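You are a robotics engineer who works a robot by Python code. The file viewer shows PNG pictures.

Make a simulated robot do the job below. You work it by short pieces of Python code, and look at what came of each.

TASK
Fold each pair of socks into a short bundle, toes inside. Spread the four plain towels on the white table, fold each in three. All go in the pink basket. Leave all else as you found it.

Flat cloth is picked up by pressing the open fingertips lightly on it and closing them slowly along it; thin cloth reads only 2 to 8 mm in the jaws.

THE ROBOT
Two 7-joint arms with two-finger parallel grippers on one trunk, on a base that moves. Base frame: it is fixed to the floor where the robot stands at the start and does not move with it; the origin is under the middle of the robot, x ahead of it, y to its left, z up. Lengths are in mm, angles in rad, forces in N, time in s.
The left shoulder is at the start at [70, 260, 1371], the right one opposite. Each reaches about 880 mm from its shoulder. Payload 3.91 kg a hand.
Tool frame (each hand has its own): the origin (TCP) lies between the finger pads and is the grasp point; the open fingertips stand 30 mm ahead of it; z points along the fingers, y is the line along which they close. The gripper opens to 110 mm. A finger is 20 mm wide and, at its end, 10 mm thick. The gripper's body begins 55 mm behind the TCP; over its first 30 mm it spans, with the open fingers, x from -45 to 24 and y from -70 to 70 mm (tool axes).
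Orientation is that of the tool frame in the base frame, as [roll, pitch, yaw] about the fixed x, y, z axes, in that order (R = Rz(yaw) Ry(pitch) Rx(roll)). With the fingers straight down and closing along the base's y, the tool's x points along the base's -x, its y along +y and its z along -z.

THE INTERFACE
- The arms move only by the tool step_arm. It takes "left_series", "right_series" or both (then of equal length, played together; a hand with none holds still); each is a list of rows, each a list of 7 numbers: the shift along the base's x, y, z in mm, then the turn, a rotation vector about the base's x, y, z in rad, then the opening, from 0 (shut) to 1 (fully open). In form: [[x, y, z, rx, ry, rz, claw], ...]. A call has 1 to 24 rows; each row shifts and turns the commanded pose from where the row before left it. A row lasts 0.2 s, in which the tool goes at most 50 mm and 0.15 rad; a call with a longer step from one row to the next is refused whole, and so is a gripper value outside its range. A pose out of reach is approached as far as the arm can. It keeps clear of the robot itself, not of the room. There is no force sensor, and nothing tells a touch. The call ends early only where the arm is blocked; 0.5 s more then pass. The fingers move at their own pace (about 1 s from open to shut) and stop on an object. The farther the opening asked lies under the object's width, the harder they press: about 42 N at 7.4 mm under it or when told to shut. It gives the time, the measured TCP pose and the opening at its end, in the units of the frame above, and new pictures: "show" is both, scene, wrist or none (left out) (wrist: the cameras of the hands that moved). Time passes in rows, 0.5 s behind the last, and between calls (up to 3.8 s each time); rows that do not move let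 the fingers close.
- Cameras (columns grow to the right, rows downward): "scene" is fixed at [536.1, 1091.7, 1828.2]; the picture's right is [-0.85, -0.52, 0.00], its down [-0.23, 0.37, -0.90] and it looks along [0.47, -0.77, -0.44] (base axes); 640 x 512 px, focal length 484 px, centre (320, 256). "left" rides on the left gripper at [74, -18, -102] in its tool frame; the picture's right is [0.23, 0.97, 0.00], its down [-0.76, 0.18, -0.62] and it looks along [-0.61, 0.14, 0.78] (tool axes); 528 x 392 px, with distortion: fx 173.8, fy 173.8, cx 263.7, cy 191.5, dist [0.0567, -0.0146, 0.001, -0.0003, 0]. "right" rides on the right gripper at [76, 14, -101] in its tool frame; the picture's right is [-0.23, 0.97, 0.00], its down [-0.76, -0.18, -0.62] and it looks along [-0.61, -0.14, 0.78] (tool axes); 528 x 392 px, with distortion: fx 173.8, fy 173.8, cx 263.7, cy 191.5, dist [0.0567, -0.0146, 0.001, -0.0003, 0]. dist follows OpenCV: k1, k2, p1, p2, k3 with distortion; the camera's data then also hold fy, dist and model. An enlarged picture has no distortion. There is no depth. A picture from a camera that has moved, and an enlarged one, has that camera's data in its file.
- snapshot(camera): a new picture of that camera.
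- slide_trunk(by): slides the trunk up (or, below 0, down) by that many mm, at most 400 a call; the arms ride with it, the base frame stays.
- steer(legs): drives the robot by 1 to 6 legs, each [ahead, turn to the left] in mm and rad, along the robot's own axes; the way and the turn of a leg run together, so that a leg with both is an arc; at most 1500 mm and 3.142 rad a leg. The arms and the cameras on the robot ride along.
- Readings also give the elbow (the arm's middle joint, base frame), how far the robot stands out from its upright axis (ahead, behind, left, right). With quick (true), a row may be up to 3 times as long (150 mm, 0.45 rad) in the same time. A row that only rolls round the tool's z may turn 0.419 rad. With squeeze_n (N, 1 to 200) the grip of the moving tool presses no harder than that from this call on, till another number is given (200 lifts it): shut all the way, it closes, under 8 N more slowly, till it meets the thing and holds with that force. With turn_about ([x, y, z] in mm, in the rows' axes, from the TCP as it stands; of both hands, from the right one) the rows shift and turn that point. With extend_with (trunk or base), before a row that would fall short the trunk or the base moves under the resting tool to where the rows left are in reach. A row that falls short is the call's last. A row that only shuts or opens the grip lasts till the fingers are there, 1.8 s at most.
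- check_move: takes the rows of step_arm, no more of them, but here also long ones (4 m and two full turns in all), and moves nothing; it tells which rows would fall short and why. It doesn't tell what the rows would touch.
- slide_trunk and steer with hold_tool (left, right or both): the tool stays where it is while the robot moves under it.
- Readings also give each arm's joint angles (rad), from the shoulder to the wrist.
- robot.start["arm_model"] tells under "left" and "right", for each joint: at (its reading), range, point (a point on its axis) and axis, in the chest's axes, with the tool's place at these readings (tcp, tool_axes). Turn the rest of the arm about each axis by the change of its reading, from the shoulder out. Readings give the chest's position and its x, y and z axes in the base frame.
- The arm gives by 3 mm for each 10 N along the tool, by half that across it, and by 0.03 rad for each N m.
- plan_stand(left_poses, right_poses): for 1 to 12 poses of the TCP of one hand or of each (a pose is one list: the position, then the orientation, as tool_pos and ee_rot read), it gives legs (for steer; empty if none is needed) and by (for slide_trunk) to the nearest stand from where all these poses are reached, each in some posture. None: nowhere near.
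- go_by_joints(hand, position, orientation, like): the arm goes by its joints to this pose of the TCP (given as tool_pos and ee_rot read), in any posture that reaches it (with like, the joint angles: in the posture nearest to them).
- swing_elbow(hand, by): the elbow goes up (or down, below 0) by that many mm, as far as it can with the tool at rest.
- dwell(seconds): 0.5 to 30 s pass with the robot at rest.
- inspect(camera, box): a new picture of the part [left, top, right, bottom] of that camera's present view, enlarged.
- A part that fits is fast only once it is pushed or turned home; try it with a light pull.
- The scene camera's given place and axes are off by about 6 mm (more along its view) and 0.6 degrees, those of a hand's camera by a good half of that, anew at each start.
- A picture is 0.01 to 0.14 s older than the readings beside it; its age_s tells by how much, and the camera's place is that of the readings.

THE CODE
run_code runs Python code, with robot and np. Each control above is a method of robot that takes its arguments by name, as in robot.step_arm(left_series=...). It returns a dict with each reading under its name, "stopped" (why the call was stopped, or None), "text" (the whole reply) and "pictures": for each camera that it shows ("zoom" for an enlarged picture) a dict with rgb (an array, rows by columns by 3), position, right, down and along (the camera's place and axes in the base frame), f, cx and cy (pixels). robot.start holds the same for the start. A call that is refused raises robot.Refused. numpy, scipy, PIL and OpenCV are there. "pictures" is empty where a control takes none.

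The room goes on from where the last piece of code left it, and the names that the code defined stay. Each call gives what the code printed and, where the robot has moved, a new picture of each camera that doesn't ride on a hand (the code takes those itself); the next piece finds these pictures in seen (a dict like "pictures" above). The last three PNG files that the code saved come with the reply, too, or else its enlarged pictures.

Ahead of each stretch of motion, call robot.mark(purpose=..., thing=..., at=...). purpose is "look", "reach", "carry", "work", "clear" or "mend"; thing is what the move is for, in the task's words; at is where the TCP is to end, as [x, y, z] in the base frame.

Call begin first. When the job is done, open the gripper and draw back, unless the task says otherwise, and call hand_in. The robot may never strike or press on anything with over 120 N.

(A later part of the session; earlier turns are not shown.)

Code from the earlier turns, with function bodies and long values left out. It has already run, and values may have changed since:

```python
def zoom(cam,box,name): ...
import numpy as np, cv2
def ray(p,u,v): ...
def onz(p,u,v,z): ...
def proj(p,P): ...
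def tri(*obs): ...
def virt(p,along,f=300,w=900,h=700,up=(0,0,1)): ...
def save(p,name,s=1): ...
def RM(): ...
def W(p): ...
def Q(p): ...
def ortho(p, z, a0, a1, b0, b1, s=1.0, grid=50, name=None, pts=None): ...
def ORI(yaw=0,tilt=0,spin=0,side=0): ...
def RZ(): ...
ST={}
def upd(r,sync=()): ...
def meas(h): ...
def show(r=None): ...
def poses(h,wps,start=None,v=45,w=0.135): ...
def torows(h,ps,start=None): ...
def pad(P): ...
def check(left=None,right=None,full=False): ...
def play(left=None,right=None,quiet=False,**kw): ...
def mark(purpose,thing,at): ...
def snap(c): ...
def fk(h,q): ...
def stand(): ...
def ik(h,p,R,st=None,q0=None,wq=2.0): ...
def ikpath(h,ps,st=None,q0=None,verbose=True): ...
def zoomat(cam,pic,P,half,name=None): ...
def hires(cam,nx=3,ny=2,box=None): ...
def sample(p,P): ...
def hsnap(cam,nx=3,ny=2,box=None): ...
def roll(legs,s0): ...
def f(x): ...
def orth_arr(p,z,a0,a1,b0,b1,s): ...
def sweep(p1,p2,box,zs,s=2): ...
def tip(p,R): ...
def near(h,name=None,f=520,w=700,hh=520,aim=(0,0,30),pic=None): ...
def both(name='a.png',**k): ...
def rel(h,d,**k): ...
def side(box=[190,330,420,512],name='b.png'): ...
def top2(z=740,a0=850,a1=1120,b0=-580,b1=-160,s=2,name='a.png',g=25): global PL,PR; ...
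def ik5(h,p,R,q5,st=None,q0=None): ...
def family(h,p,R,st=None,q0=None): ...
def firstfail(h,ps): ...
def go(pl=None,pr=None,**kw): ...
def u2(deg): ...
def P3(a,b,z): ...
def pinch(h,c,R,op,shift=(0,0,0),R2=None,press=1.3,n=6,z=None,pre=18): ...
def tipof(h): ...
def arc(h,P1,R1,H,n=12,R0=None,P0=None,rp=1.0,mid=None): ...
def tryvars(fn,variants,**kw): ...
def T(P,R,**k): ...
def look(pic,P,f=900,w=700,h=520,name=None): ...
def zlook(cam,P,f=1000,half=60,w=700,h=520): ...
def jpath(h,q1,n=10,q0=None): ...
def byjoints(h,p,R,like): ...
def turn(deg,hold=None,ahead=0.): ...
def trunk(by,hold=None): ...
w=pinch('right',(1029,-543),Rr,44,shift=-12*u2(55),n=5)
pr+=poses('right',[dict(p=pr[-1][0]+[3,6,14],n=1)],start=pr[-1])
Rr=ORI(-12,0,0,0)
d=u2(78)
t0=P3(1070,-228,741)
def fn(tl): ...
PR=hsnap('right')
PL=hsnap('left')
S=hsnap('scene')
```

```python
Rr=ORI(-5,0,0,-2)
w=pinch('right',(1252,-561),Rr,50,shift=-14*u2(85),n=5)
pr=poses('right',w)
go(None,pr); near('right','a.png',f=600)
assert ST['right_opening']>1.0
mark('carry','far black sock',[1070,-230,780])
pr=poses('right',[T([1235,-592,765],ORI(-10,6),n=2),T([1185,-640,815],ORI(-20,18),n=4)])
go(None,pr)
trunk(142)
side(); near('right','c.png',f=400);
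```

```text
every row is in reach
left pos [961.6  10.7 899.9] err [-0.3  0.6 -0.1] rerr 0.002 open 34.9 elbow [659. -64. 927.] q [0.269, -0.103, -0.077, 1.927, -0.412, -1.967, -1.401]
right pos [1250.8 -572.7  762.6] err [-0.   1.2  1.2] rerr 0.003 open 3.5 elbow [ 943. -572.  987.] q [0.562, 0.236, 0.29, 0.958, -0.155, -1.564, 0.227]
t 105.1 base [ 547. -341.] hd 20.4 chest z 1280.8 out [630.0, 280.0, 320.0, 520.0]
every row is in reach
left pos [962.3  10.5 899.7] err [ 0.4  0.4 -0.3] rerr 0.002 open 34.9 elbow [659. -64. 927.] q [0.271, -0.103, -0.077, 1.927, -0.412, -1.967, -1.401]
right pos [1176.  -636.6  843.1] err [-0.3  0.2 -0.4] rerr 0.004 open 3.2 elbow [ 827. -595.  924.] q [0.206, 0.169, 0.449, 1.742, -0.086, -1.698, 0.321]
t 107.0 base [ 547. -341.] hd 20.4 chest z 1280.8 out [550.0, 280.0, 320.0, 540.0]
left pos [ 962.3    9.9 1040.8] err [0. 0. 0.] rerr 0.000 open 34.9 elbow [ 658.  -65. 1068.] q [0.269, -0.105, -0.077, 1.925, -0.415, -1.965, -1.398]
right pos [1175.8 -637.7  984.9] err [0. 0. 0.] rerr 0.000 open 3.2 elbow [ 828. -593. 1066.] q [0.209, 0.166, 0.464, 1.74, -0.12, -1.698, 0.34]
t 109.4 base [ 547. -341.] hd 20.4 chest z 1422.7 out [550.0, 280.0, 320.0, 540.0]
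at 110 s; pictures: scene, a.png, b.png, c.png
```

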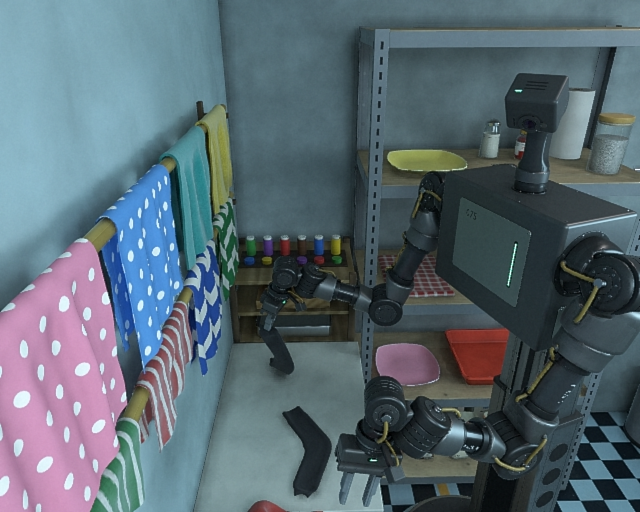

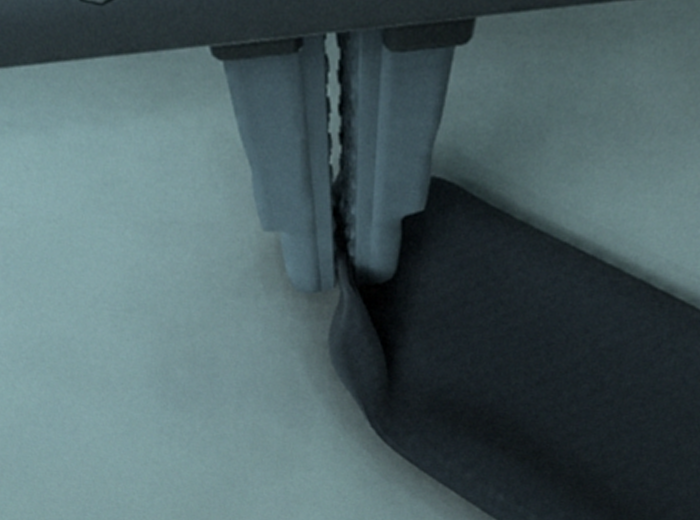

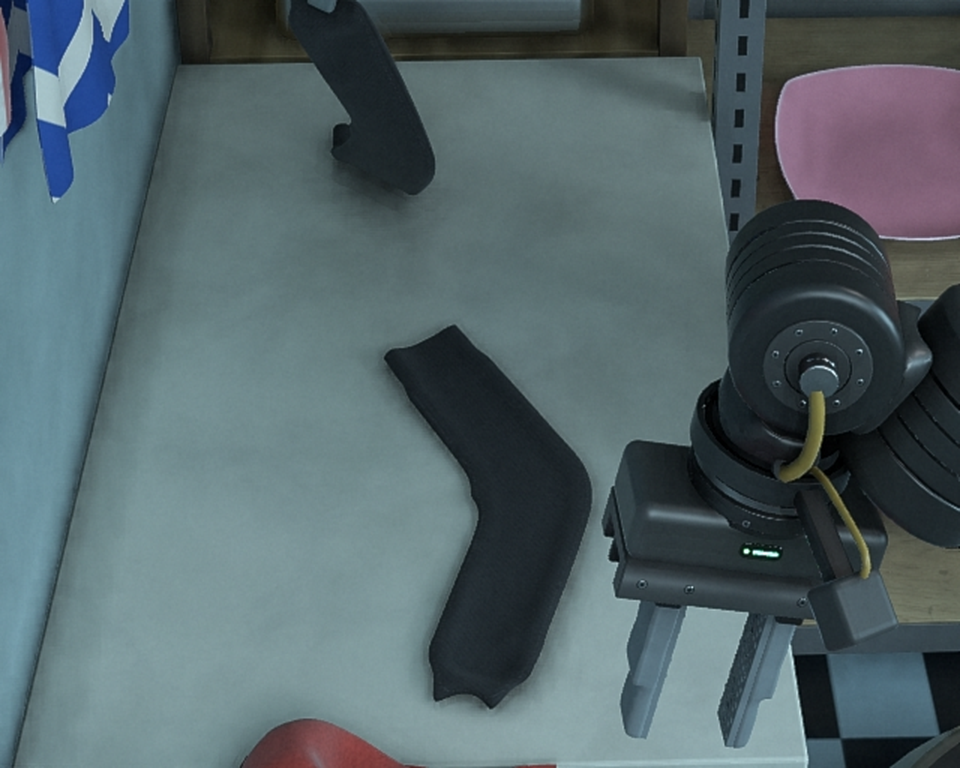

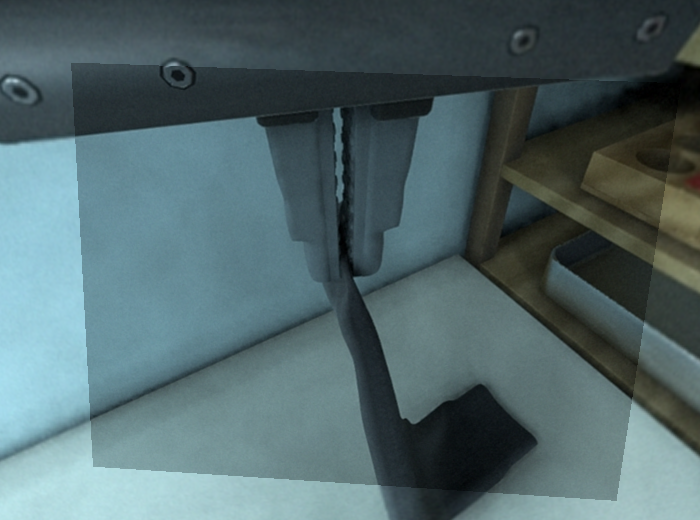

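```python
def fn(tl):
    return None,poses('right',[T([1120,-640,1045],ORI(-12,tl-4),n=5),T([1024,-545,1058],ORI(-8,tl),n=6)])
ikpath('right',fn(33)[1][::2])
tryvars(fn,[(30,),(34,),(38,),(42,)])
S=hsnap('scene',2,2,[220,260,400,512]); side([220,270,400,480]); near('right','c.png',f=300,pic=hsnap('right'));
```

```text
0 [1162. -638. 1002.] e 0.0 [ 0.18  0.14  0.49  1.85 -0.13 -1.72  0.3 ] elb [ 815. -589. 1061.]
1 [1134. -637. 1037.] e 0.0 [ 0.13  0.08  0.55  2.04 -0.13 -1.77  0.2 ] elb [ 792. -575. 1054.]
2 [1106. -637. 1071.] e 0.0 [ 0.11  0.02  0.6   2.22 -0.1  -1.81  0.05] elb [ 775. -558. 1050.]
3 [1073. -606. 1075.] e 0.0 [ 0.03 -0.03  0.53  2.34 -0.16 -1.82  0.14] elb [ 740. -549. 1045.]
4 [1040. -574. 1079.] e 0.0 [-0.06 -0.08  0.47  2.45 -0.26 -1.82  0.27] elb [ 705. -542. 1043.]
5 [1008. -543. 1083.] e 15.9 [-0.18  0.35 -0.03  2.48 -0.03 -1.84  0.71] elb [ 719. -692. 1068.]
(30,) right hand would fall short: row 4, 5 (row 4: the arm would meet the robot's body; short by 15.0 mm and 0.035 rad; no clear posture reaches the last pose from here; it does with the base -100.0 mm ahe
(34,) right hand would fall short: row 5, 11 (row 5: the arm would meet the robot's body; short by 6.0 mm and 0.017 rad; the last pose is in reach with the trunk moved by -450.0 mm; with extend_with the rob
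(38,) right hand would fall short: row 11 (row 11: joint 4 at its end (1 is at the shoulder); short by 23.0 mm and 0.017 rad; the last pose is in reach with the trunk moved by -450.0 mm; with extend_with th
(42,) right hand would fall short: row 10, 11 (row 10: joint 4 at its end (1 is at the shoulder); short by 4.0 mm and 0.0 rad; the last pose is in reach with the trunk moved by -500.0 mm; with extend_with t
Traceback (most recent call last):
  File "code60", line 5, in <module>
    tryvars(fn,[(30,),(34,),(38,),(42,)])
    ~~~~~~~^^^^^^^^^^^^^^^^^^^^^^^^^^^^^^
  File "code35", line 11, in tryvars
    raise RuntimeError('no variant in reach')
RuntimeError: no variant in reach
at 110 s; pictures: scene
```

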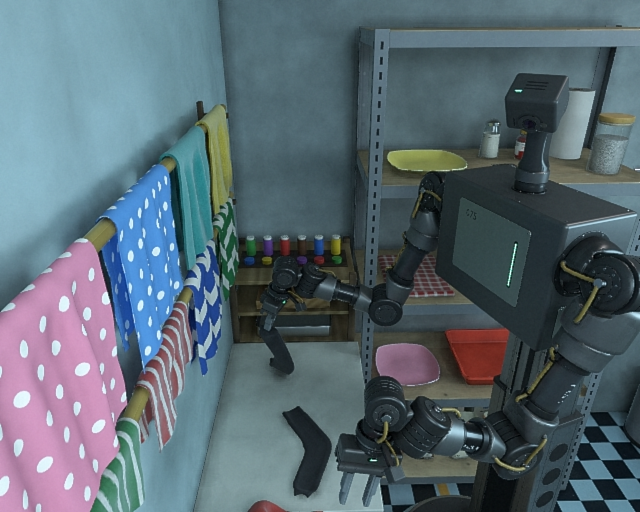

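```python
turn(0,ahead=-70)
def fn(tl):
    return None,poses('right',[T([1075,-650,1045],ORI(-12,tl),n=5),T([1024,-545,1058],ORI(-8,tl),n=6)])
tryvars(fn,[(30,),(34,),(38,),(42,)])
S=hsnap('scene',2,2,[220,260,400,512]); side([220,270,400,480]); near('right','c.png',f=300,pic=hsnap('right'));
```

```text
left pos [ 892.5  -15.4 1043.9] err [0. 0. 0.] rerr 0.000 open 34.9 elbow [ 593.  -89. 1069.] q [0.269, -0.105, -0.075, 1.927, -0.415, -1.967, -1.4]
right pos [1106.5 -663.2  987.7] err [0. 0. 0.] rerr 0.000 open 3.2 elbow [ 762. -618. 1066.] q [0.209, 0.166, 0.463, 1.742, -0.12, -1.7, 0.34]
t 111.5 base [ 480. -366.] hd 20.3 chest z 1422.8 out [550.0, 280.0, 320.0, 540.0]
variant (30,)
left pos [ 896.   -13.9 1042. ] err [ 3.4  1.5 -1.9] rerr 0.003 open 34.9 elbow [ 593.  -89. 1068.] q [0.271, -0.105, -0.075, 1.927, -0.415, -1.969, -1.4]
right pos [1012.7 -541.9 1082.6] err [ 3.6  1.  -1.4] rerr 0.008 open 3.2 elbow [ 694. -593. 1047.] q [0.049, 0.059, 0.215, 2.325, -0.326, -1.899, 0.572]
t 114.3 base [ 480. -366.] hd 20.3 chest z 1422.5 out [550.0, 280.0, 320.0, 400.0]
at 116 s; pictures: scene, b.png, c.png
```

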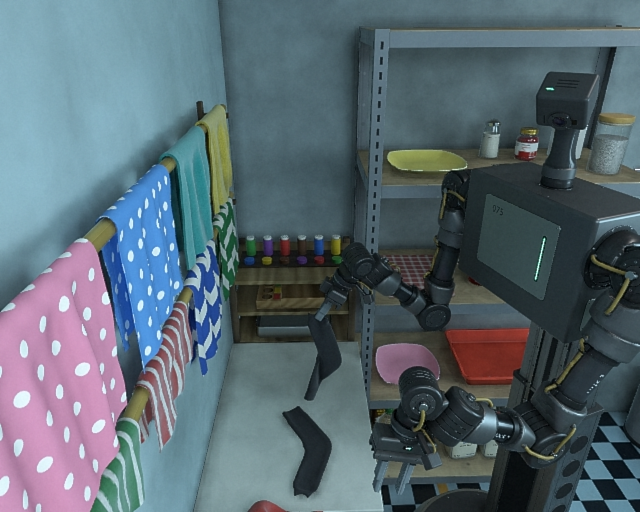

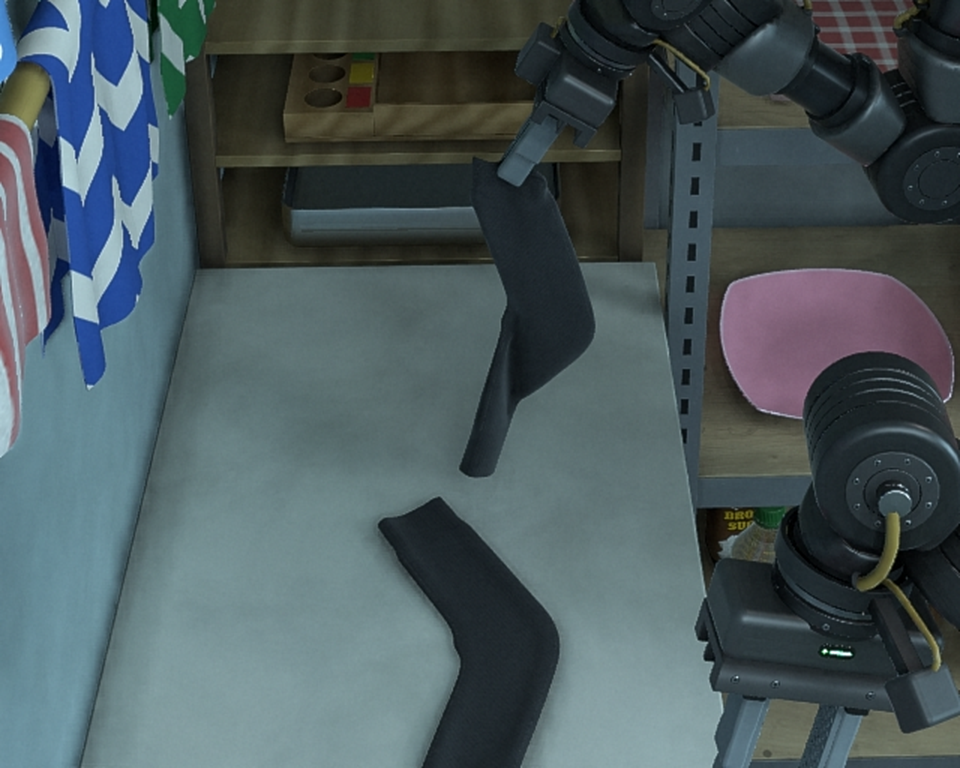

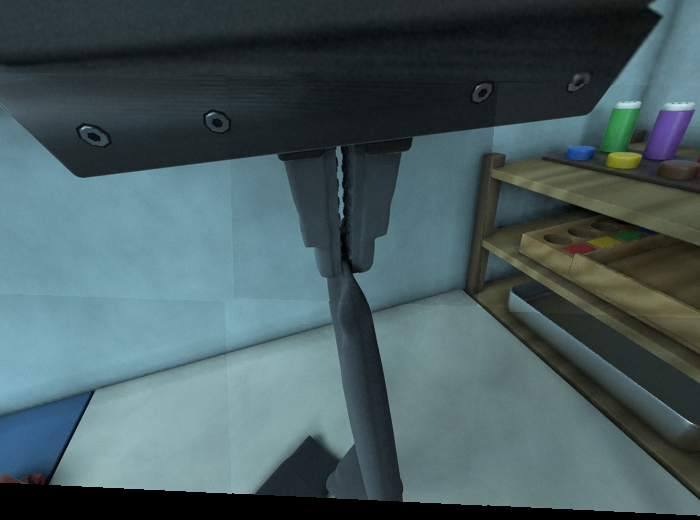

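```python
A=zlook('scene',[1040,-545,840],f=4500,half=55,h=700);
PL=hsnap('left'); B=look(PL,[1040,-545,800],f=1200,h=700)
PR=hsnap('right',2,1,[170,0,360,130]); C=virt(PR,[0,0,-1],f=700,w=700,h=700,up=W([1,0,0]))
save(np.hstack([A['rgb'],B['rgb'],C['rgb']]),'a.png')
```

```text
at 119 s; pictures: none, as the robot has not moved
```

View /workdir/runs/start0/a.png

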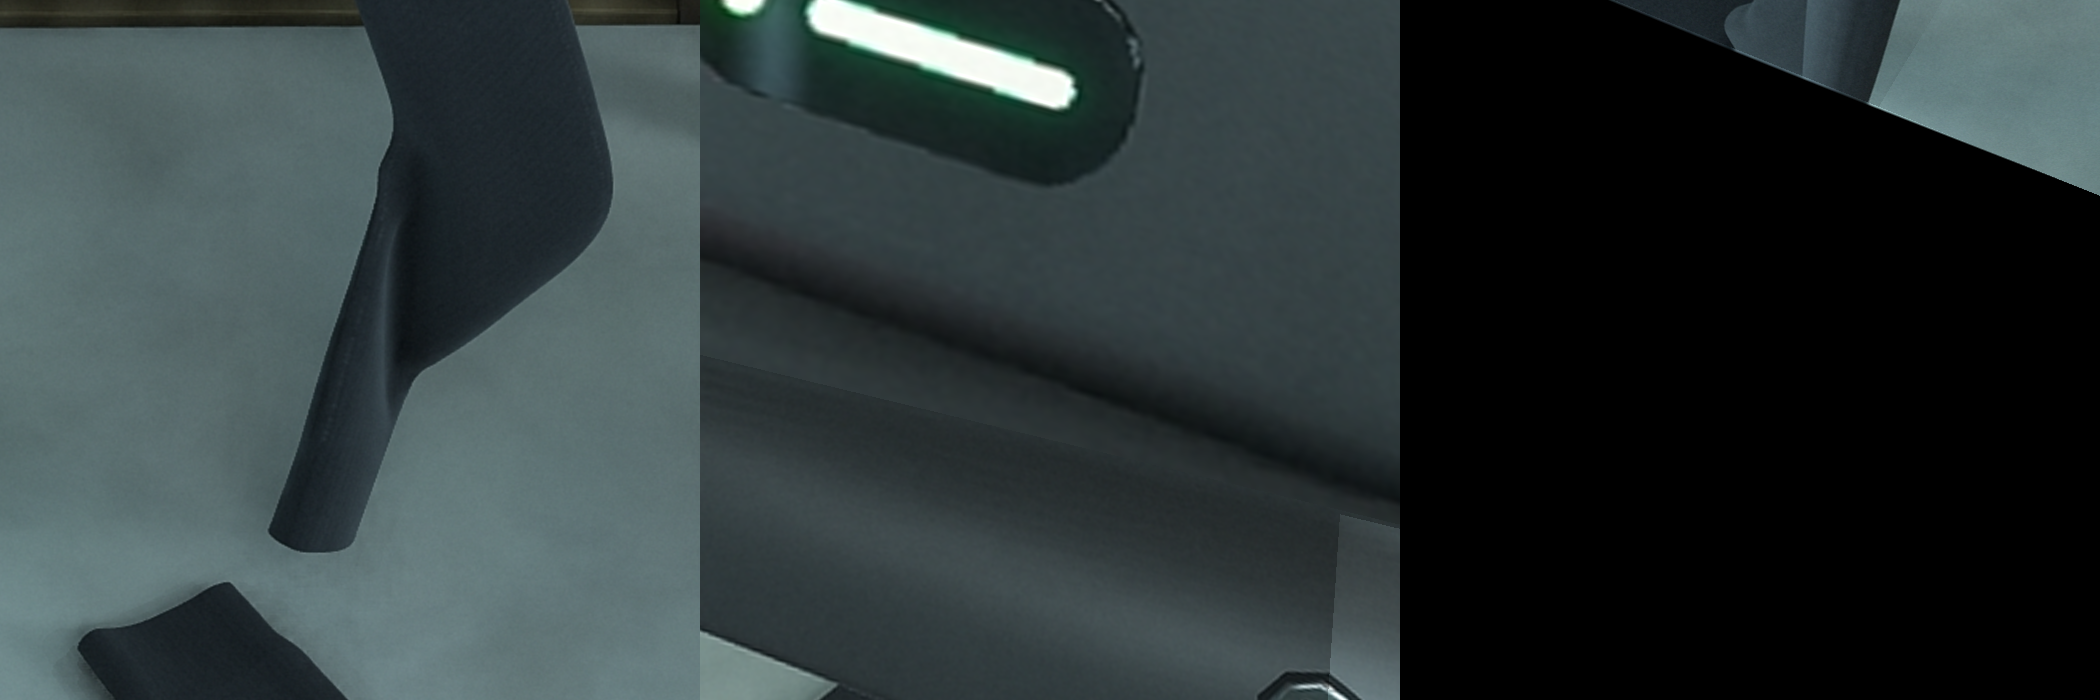

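```python
def onb(p,u,v,b):
    o,d=ray(p,u,v); o=Q(o); d=Q(d); return o+d*(b-o[1])/d[1]
def ona(p,u,v,a):
    o,d=ray(p,u,v); o=Q(o); d=Q(d); return o+d*(a-o[0])/d[0]
for b in (-560,-545,-530,-515): print(b,onb(A,312,548,b).round(),onb(A,612,185,b).round())
print(Q(onz(A,230,583,737)),Q(onz(A,80,645,737)))
print(Q(onz(C,330,20,750)))
```

```text
-560 [1054. -560.  735.] [ 952. -560.  900.]
-545 [1053. -545.  748.] [ 953. -545.  911.]
-530 [1053. -530.  762.] [ 954. -530.  923.]
-515 [1053. -515.  776.] [ 956. -515.  935.]
[1082.57350989 -539.04996854  737.        ] [1134.35471177 -507.40368843  737.        ]
[1082.17604847 -500.58727709  750.        ]
at 119 s; pictures: none, as the robot has not moved
```

```python
def fn(tl):
    return None,poses('right',[T([1080,-546,1055],ORI(-8,tl),n=4),dict(n=2),T([1074,-534,1034],ORI(0,tl),n=2),T([1052,-495,998],ORI(8,tl),n=3),T([1044,-455,962],ORI(10,tl),n=3)])
tryvars(fn,[(30,),(34,)])
side([240,300,380,480]); near('right','c.png',f=300,pic=hsnap('right'));
```

```text
variant (30,)
left pos [ 896.   -13.9 1041.9] err [ 3.5  1.6 -2. ] rerr 0.003 open 34.9 elbow [ 593.  -89. 1068.] q [0.271, -0.105, -0.075, 1.927, -0.415, -1.969, -1.4]
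right pos [1033.1 -456.1  986. ] err [ 3.9  1.5 -2. ] rerr 0.004 open 3.2 elbow [ 690. -619. 1048.] q [0.014, 0.141, -0.031, 2.021, -0.349, -1.518, 0.6]
t 121.9 base [ 480. -366.] hd 20.3 chest z 1422.5 out [550.0, 280.0, 320.0, 370.0]
at 122 s; pictures: scene, b.png, c.png
```

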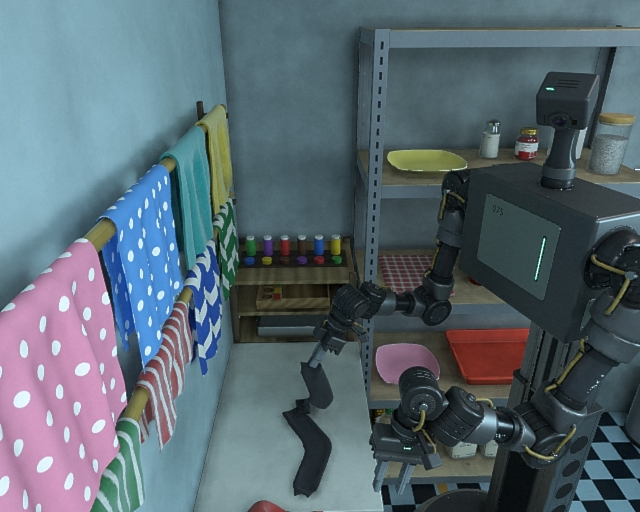

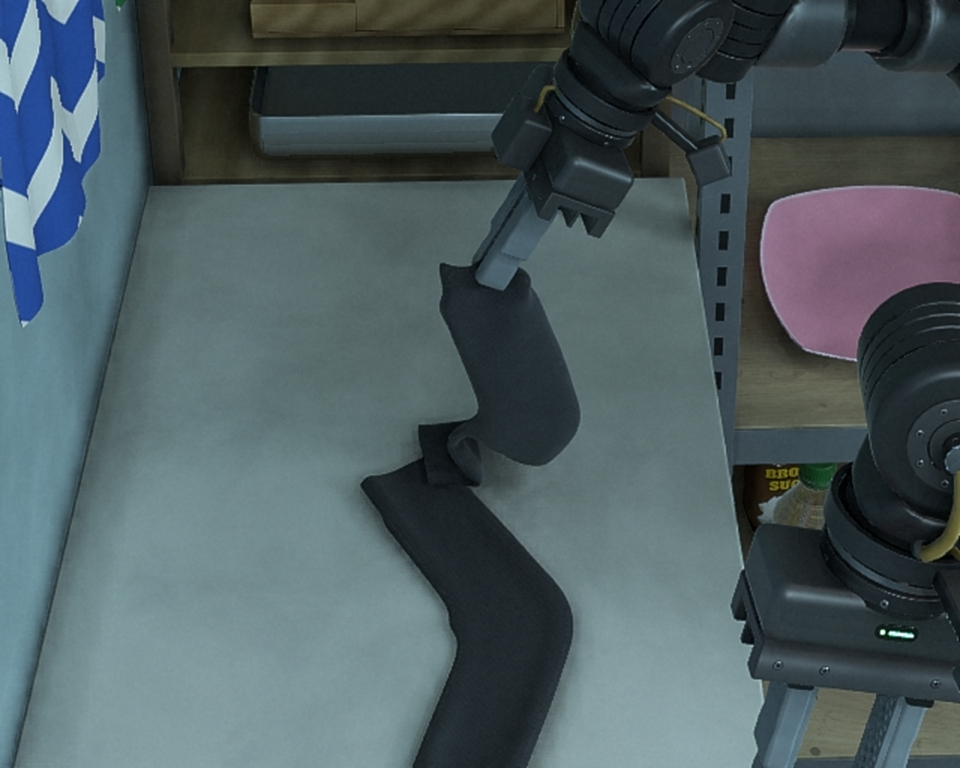

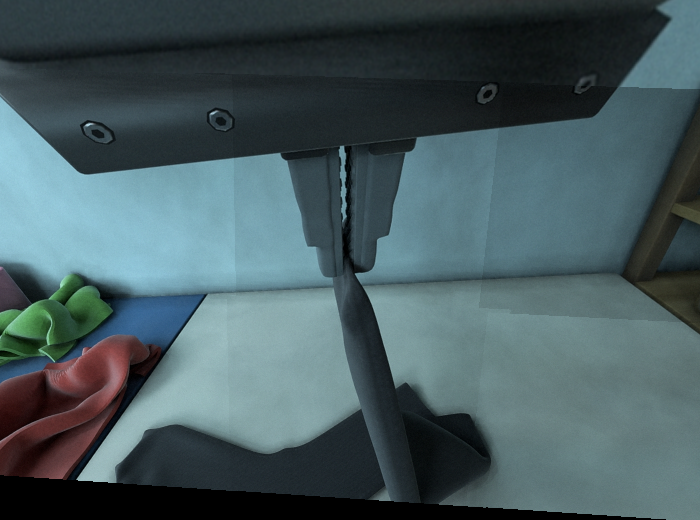

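```python
A=zlook('scene',[1070,-520,780],f=7000,half=36,h=700);
PR=snap('right'); PR['tiles']=[zoomat('right',PR,[1075,-520,750],50)]; C=look(PR,[1075,-510,750],f=1300,h=700)
save(np.hstack([A['rgb']**1,C['rgb']]).astype(float).__mul__(1.7).clip(0,255).astype(np.uint8),'a.png')
robot.snapshot(camera='scene');
```

```text
at 122 s; pictures: a.png
```

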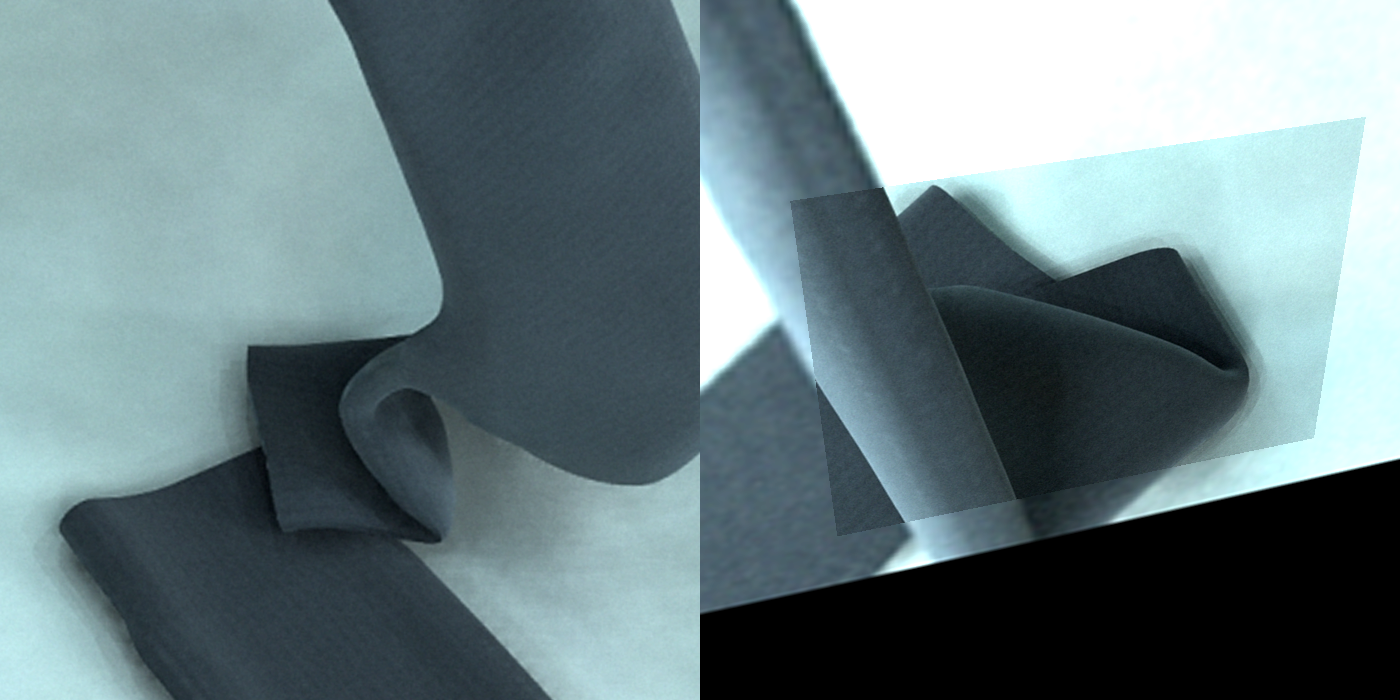

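View /workdir/runs/start0/a.png

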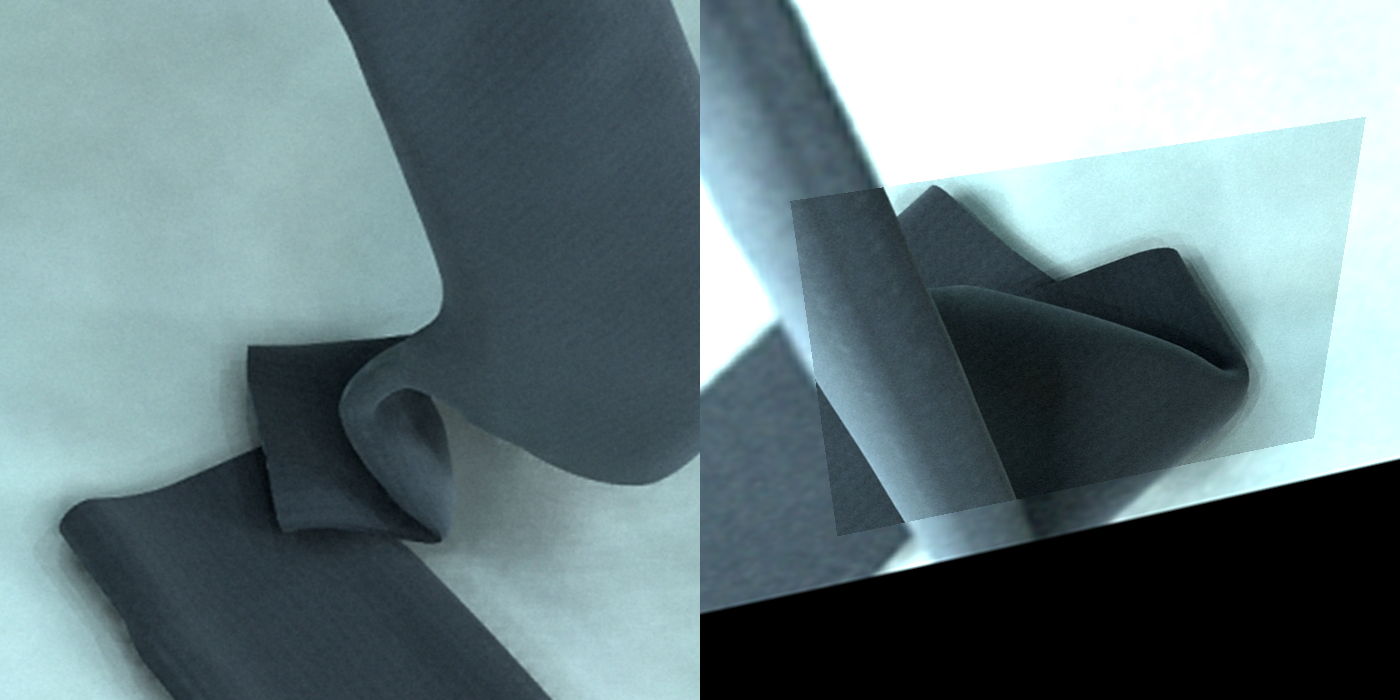

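```python
def fn(tl):
    return None,poses('right',[T([1025,-415,955],ORI(12,tl),n=3),T([1020,-370,915],ORI(10,tl),n=3)])
tryvars(fn,[(28,),(34,)])
def bright(x,k=1.6): return (x.astype(float)*k).clip(0,255).astype(np.uint8)
A=zlook('scene',[1050,-450,790],f=4000,half=60,h=700);
PR=hsnap('right'); C=look(PR,[1075,-450,750],f=600,h=700)
save(bright(np.hstack([A['rgb'],C['rgb']])),'a.png')
```

```text
variant (28,)
left pos [ 896.4  -14.1 1041.9] err [ 3.8  1.3 -2. ] rerr 0.003 open 34.9 elbow [ 593.  -89. 1068.] q [0.271, -0.105, -0.075, 1.927, -0.415, -1.969, -1.4]
right pos [1010.7 -371.9  939.4] err [ 4.6  0.6 -2.1] rerr 0.006 open 3.2 elbow [ 758. -645. 1068.] q [0.18, 0.312, -0.562, 1.841, -0.236, -1.473, 1.019]
t 124.1 base [ 480. -366.] hd 20.3 chest z 1422.5 out [550.0, 280.0, 320.0, 430.0]
at 124 s; pictures: scene, a.png
```

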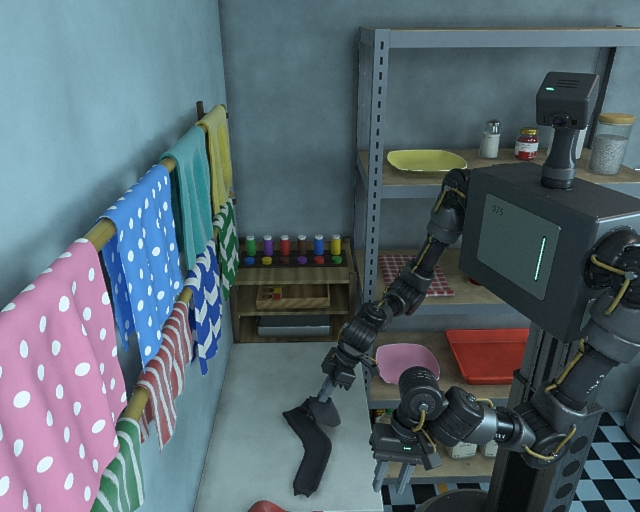

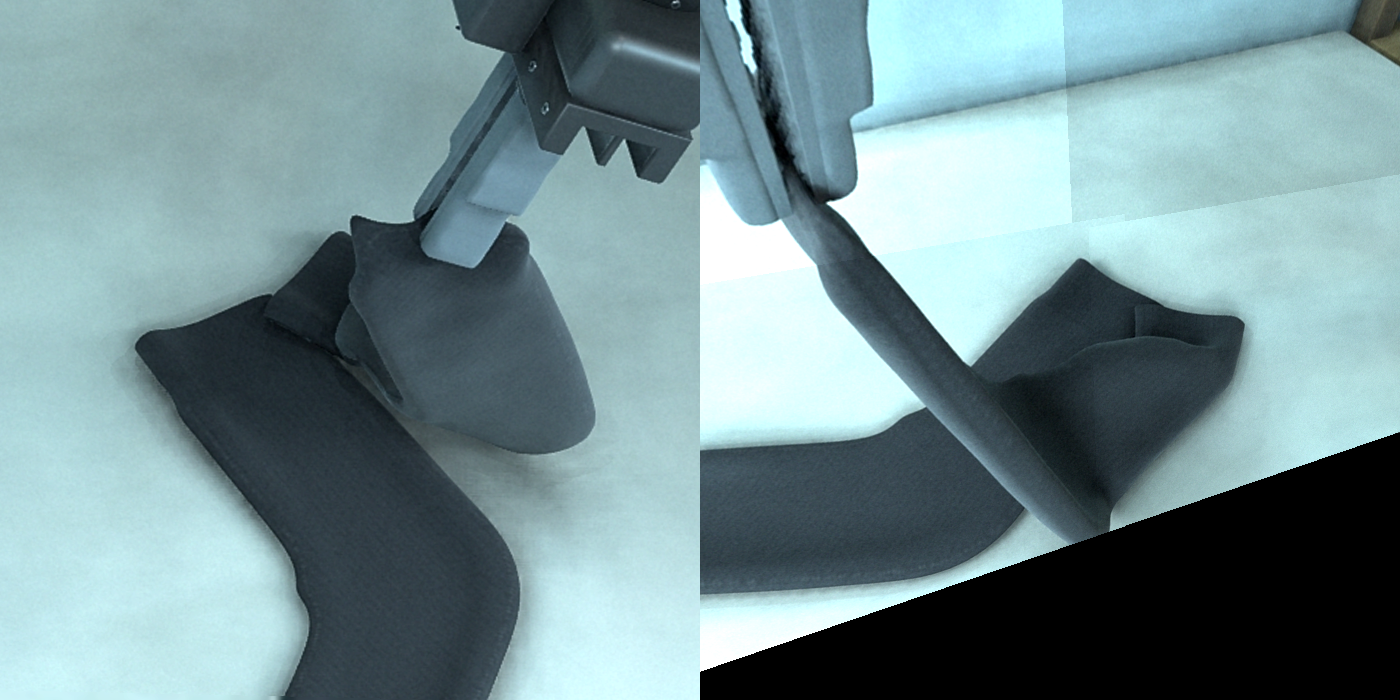

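```python
def fn(tl):
    return None,poses('right',[T([1060,-330,895],ORI(8,tl),n=3),T([1075,-280,835],ORI(10,tl-4),n=3),T([1066,-230,757],ORI(16,tl-12),n=4)])
tryvars(fn,[(26,),(30,),(36,)])
A=zlook('scene',[1050,-400,760],f=3000,half=80,h=700);
PR=hsnap('right'); C=look(PR,[1060,-350,740],f=330,h=700)
save(bright(np.hstack([A['rgb'],C['rgb']])),'a.png')
```

```text
variant (26,)
left pos [ 895.9  -14.8 1042.3] err [ 3.4  0.7 -1.6] rerr 0.003 open 34.9 elbow [ 593.  -89. 1069.] q [0.269, -0.105, -0.075, 1.925, -0.415, -1.965, -1.4]
right pos [1062.2 -231.3  784.9] err [ 3.2  0.7 -1.2] rerr 0.002 open 3.2 elbow [ 844. -433. 1142.] q [0.654, -0.133, -0.661, 0.461, -0.209, -0.864, 0.888]
t 127.1 base [ 480. -366.] hd 20.3 chest z 1423.2 out [620.0, 280.0, 320.0, 320.0]
at 127 s; pictures: scene, a.png
```

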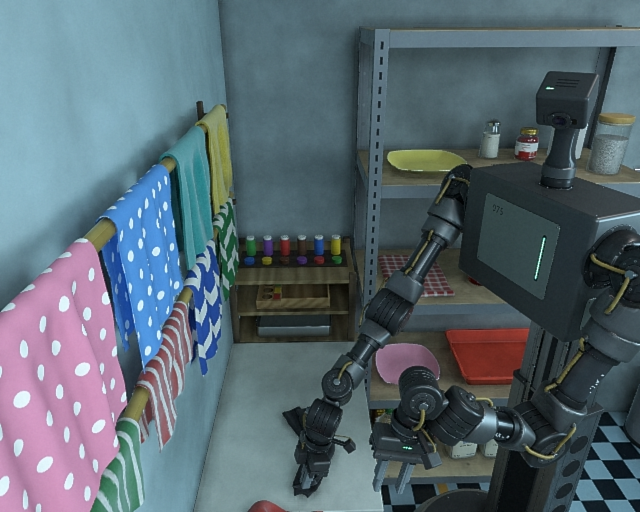

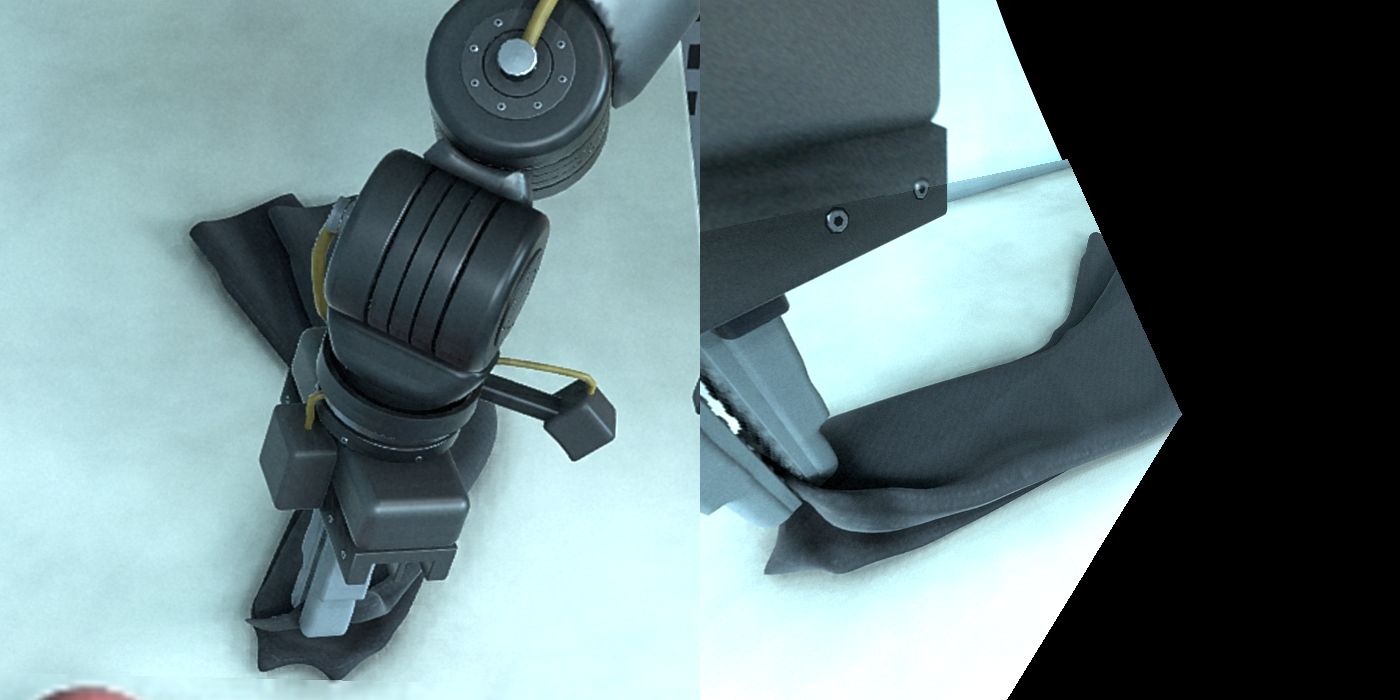

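```python
t0=tipof('right'); d=u2(92)
def fn(tl):
    R=ORI(10,tl)
    return None,poses('right',[T(t0+d*4+[0,0,-3],R,g=0.14,n=1),T(t0+d*12+[0,0,-6],R,g=0.24,n=1),T(t0+d*30+[0,0,-10],R,n=3),T(t0+d*20+[0,0,45],R,n=2),T([1085,-400,960],ORI(20,14),g=0.36,n=7)])
mark('clear','far black sock',[1085,-400,880])
tryvars(fn,[(16,),(20,),(24,)])
trunk(-110)
PR=hsnap('right'); save(bright(np.array(ortho(PR,740,920,1200,-600,-160,2.5,25))),'a.png')
```

```text
(16,) right hand would fall short: row 3, 4, 5 (row 3: the arm is stretched; short by 6.0 mm and 0.0 rad; another posture of the arm reaches the last pose; with extend_with the robot looks for a place from 
(20,) right hand would fall short: row 4, 5 (row 4: the arm is stretched; short by 4.0 mm and 0.0 rad; another posture of the arm reaches the last pose; with extend_with the robot looks for a place from whi
(24,) right hand would fall short: row 5 (row 5: the arm would meet the robot's body; short by 4.0 mm and 0.0 rad; another posture of the arm reaches the last pose; with extend_with the robot looks for a pl
Traceback (most recent call last):
  File "code68", line 7, in <module>
    tryvars(fn,[(16,),(20,),(24,)])
    ~~~~~~~^^^^^^^^^^^^^^^^^^^^^^^^
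  File "code35", line 11, in tryvars
    raise RuntimeError('no variant in reach')
RuntimeError: no variant in reach
at 127 s; pictures: scene
```

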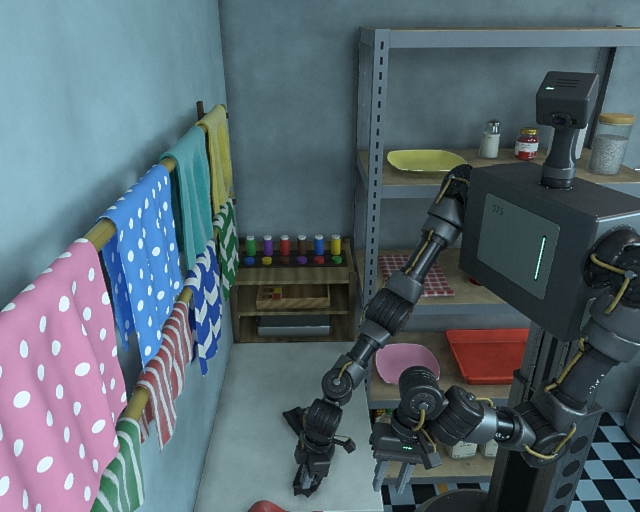

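```python
trunk(-120,'right')
t0=tipof('right')
def fn(tl):
    R=ORI(10,tl)
    return None,poses('right',[T(t0+d*4+[0,0,-3],R,g=0.14,n=1),T(t0+d*12+[0,0,-6],R,g=0.24,n=1),T(t0+d*30+[0,0,-10],R,n=3),T(t0+d*20+[0,0,45],R,n=2),T([1100,-410,850],ORI(25,18),g=0.36,n=7)])
tryvars(fn,[(12,),(16,),(20,)])
PR=hsnap('right'); save(bright(np.array(ortho(PR,740,920,1200,-600,-160,2.5,25))),'a.png')
```

```text
left pos [896.4 -13.7 921.9] err [0. 0. 0.] rerr 0.000 open 34.9 elbow [593. -89. 949.] q [0.271, -0.105, -0.073, 1.925, -0.417, -1.967, -1.4]
right pos [1062.2 -231.1  785.1] err [0. 0. 0.] rerr 0.000 open 3.2 elbow [ 828. -482.  991.] q [0.527, -0.038, -0.476, 1.134, -0.471, -1.395, 1.005]
t 129.4 base [ 480. -366.] hd 20.3 chest z 1302.9 out [620.0, 280.0, 320.0, 320.0]
variant (12,)
left pos [896.1 -13.9 921.4] err [-0.2 -0.2 -0.5] rerr 0.000 open 34.9 elbow [593. -89. 948.] q [0.271, -0.105, -0.073, 1.925, -0.419, -1.967, -1.4]
right pos [1091.  -413.2  877.7] err [-0.6  0.7 -0.8] rerr 0.003 open 39.4 elbow [ 766. -486.  959.] q [0.346, -0.15, 0.36, 1.71, -0.806, -1.752, 0.363]
t 132.7 base [ 480. -366.] hd 20.3 chest z 1302.5 out [580.0, 280.0, 320.0, 350.0]
at 133 s; pictures: scene, a.png
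```

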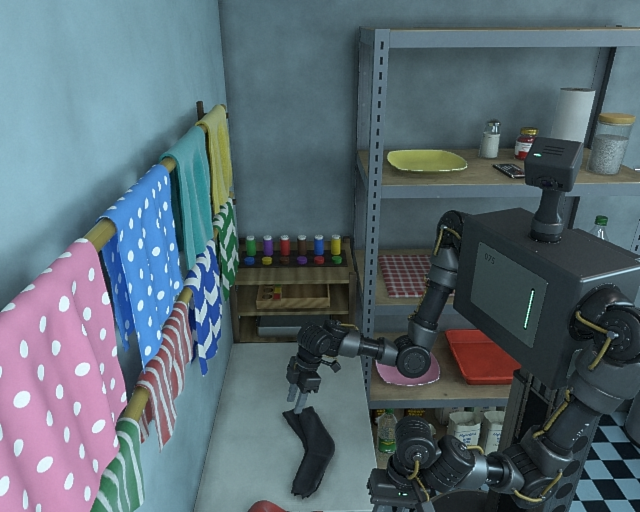

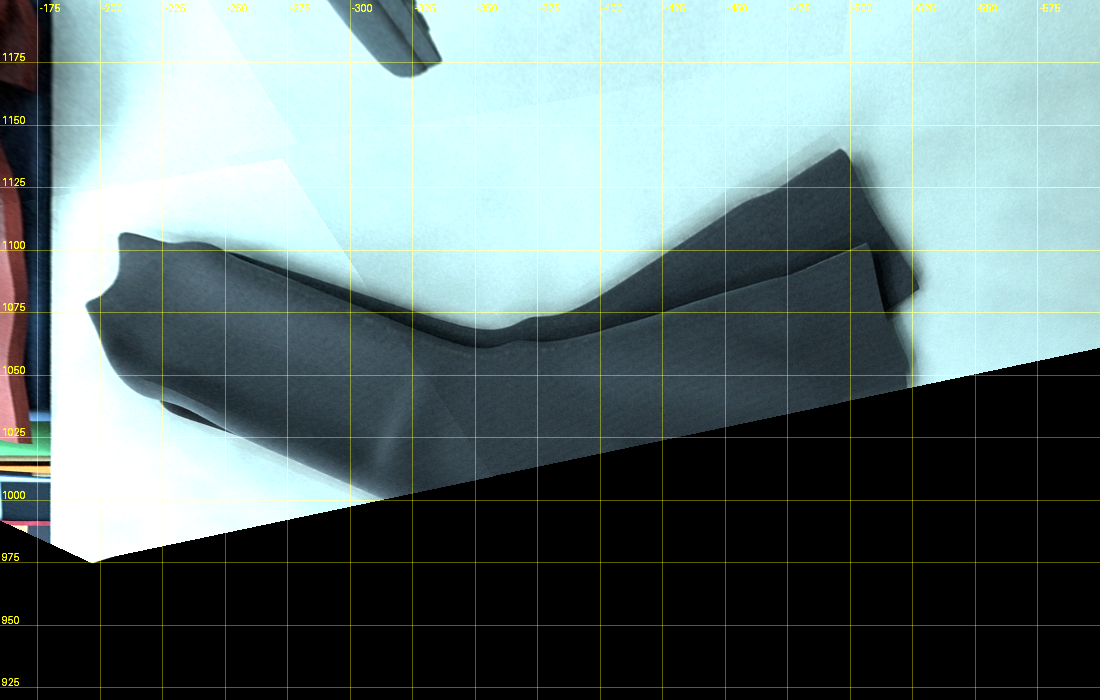

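```python
S=hsnap('scene'); save(bright(np.array(ortho(S,738,920,1200,-600,-160,2.5,25)),1.4),'a.png')
```

```text
at 133 s; pictures: a.png
```

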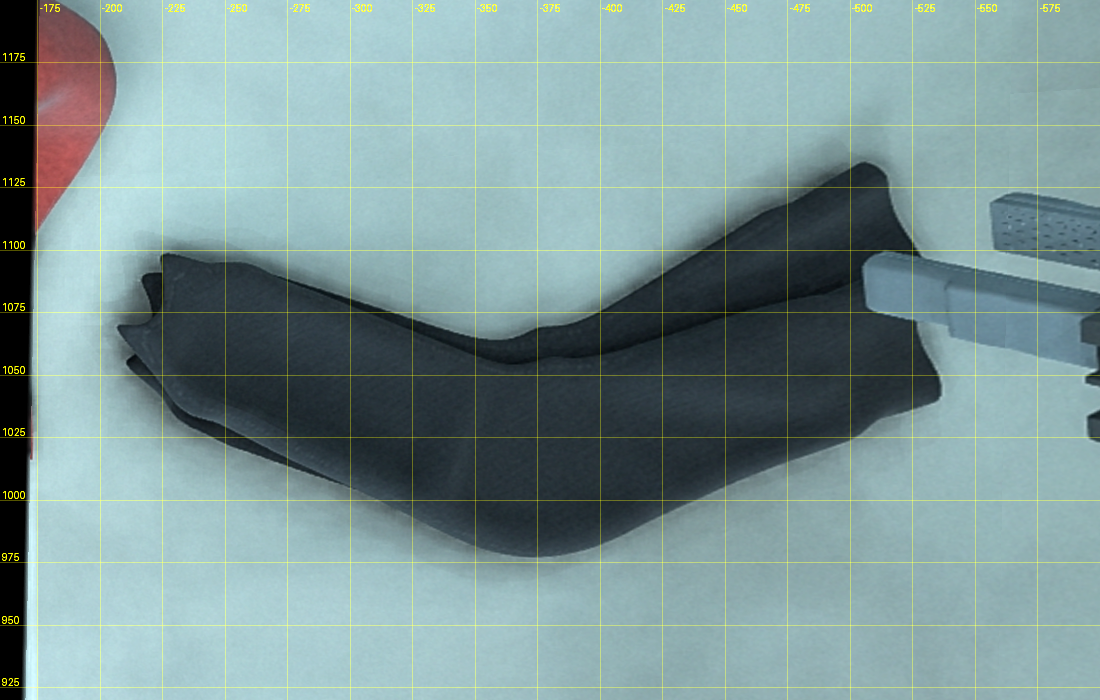

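```python
Rr=ORI(14,0,0,2)
mark('mend','cuff of the upper black sock',[1094,-505,775])
w=pinch('right',(1051,-515),Rr,34,shift=10*u2(104),n=4)
pr=poses('right',[T([1070,-490,790],ORI(18,8),g=34/110,n=4)]+w)
go(None,pr); near('right','a.png',f=600)
```

```text
every row is in reach
left pos [896.1 -14.  921.6] err [-0.3 -0.3 -0.3] rerr 0.000 open 34.9 elbow [593. -89. 948.] q [0.271, -0.105, -0.073, 1.925, -0.419, -1.967, -1.4]
right pos [1049.3 -506.7  762.8] err [ 0.4 -0.4  1.4] rerr 0.006 open 2.6 elbow [ 756. -542.  944.] q [0.26, -0.026, 0.436, 1.457, -0.696, -1.733, 0.386]
t 135.7 base [ 480. -366.] hd 20.3 chest z 1302.5 out [550.0, 280.0, 320.0, 410.0]
at 136 s; pictures: scene, a.png
```

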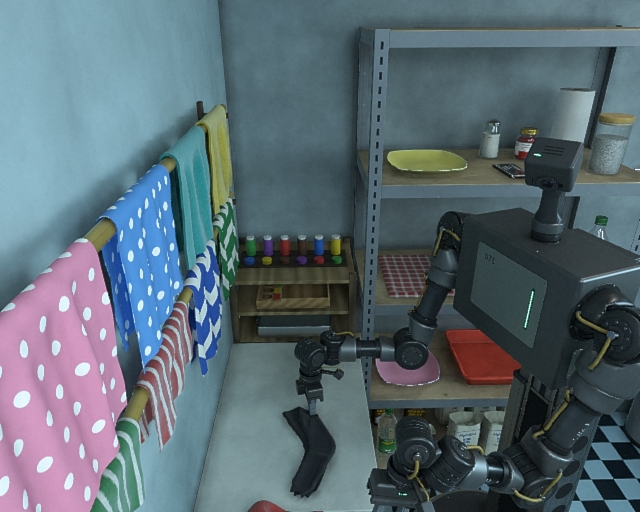

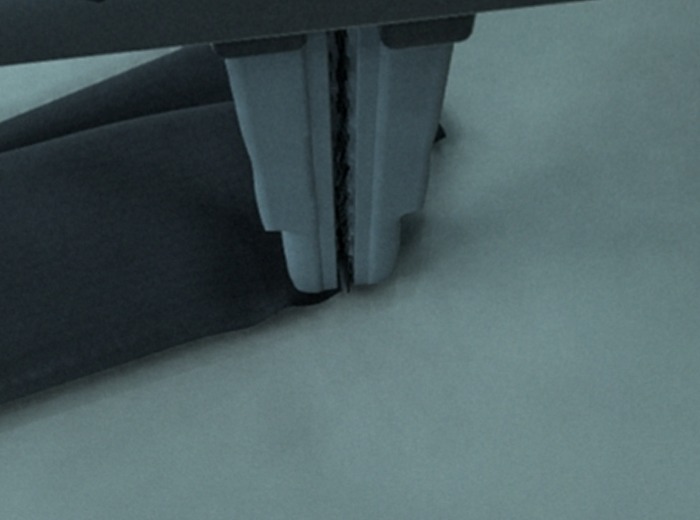

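```python
R=ORI(28,0); d=-u2(118); t0=P3(1092,-504,744)
pr=poses('right',[T([1055,-504,757],ORI(17,3),n=2),T([1088,-502,757],ORI(27,3),n=3),T(t0,R,n=1),T(t0+d*4,R,g=0.12,n=1),T(t0+d*10,R,g=0.2,n=1),T(t0+d*26+[0,0,-2],R,n=2),T(t0+d*22+[0,0,40],ORI(25,6),n=2),T([1095,-350,815],ORI(5,12),g=48/110,n=5),T([1086,-222,790],ORI(-16,3),n=5)])
go(None,pr)
PR=hsnap('right'); PL=hsnap('left'); save(bright(np.array(ortho(PR,740,920,1200,-600,-160,2.5,25)),1.3),'a.png')
A=zlook('scene',[1050,-400,760],f=3000,half=80,h=700,w=600); save(bright(A['rgb'],1.4),'b.png')
```

```text
every row is in reach
left pos [896.2 -13.5 921.4] err [-0.1  0.2 -0.5] rerr 0.000 open 34.9 elbow [593. -89. 948.] q [0.271, -0.105, -0.073, 1.925, -0.419, -1.967, -1.4]
right pos [1085.  -220.6  820.1] err [0.5 1.  0.1] rerr 0.007 open 47.4 elbow [ 846. -424. 1027.] q [0.658, -0.178, -0.284, 0.939, -0.182, -1.593, 1.147]
t 140.6 base [ 480. -366.] hd 20.3 chest z 1302.5 out [660.0, 280.0, 320.0, 330.0]
at 141 s; pictures: scene, a.png, b.png
```

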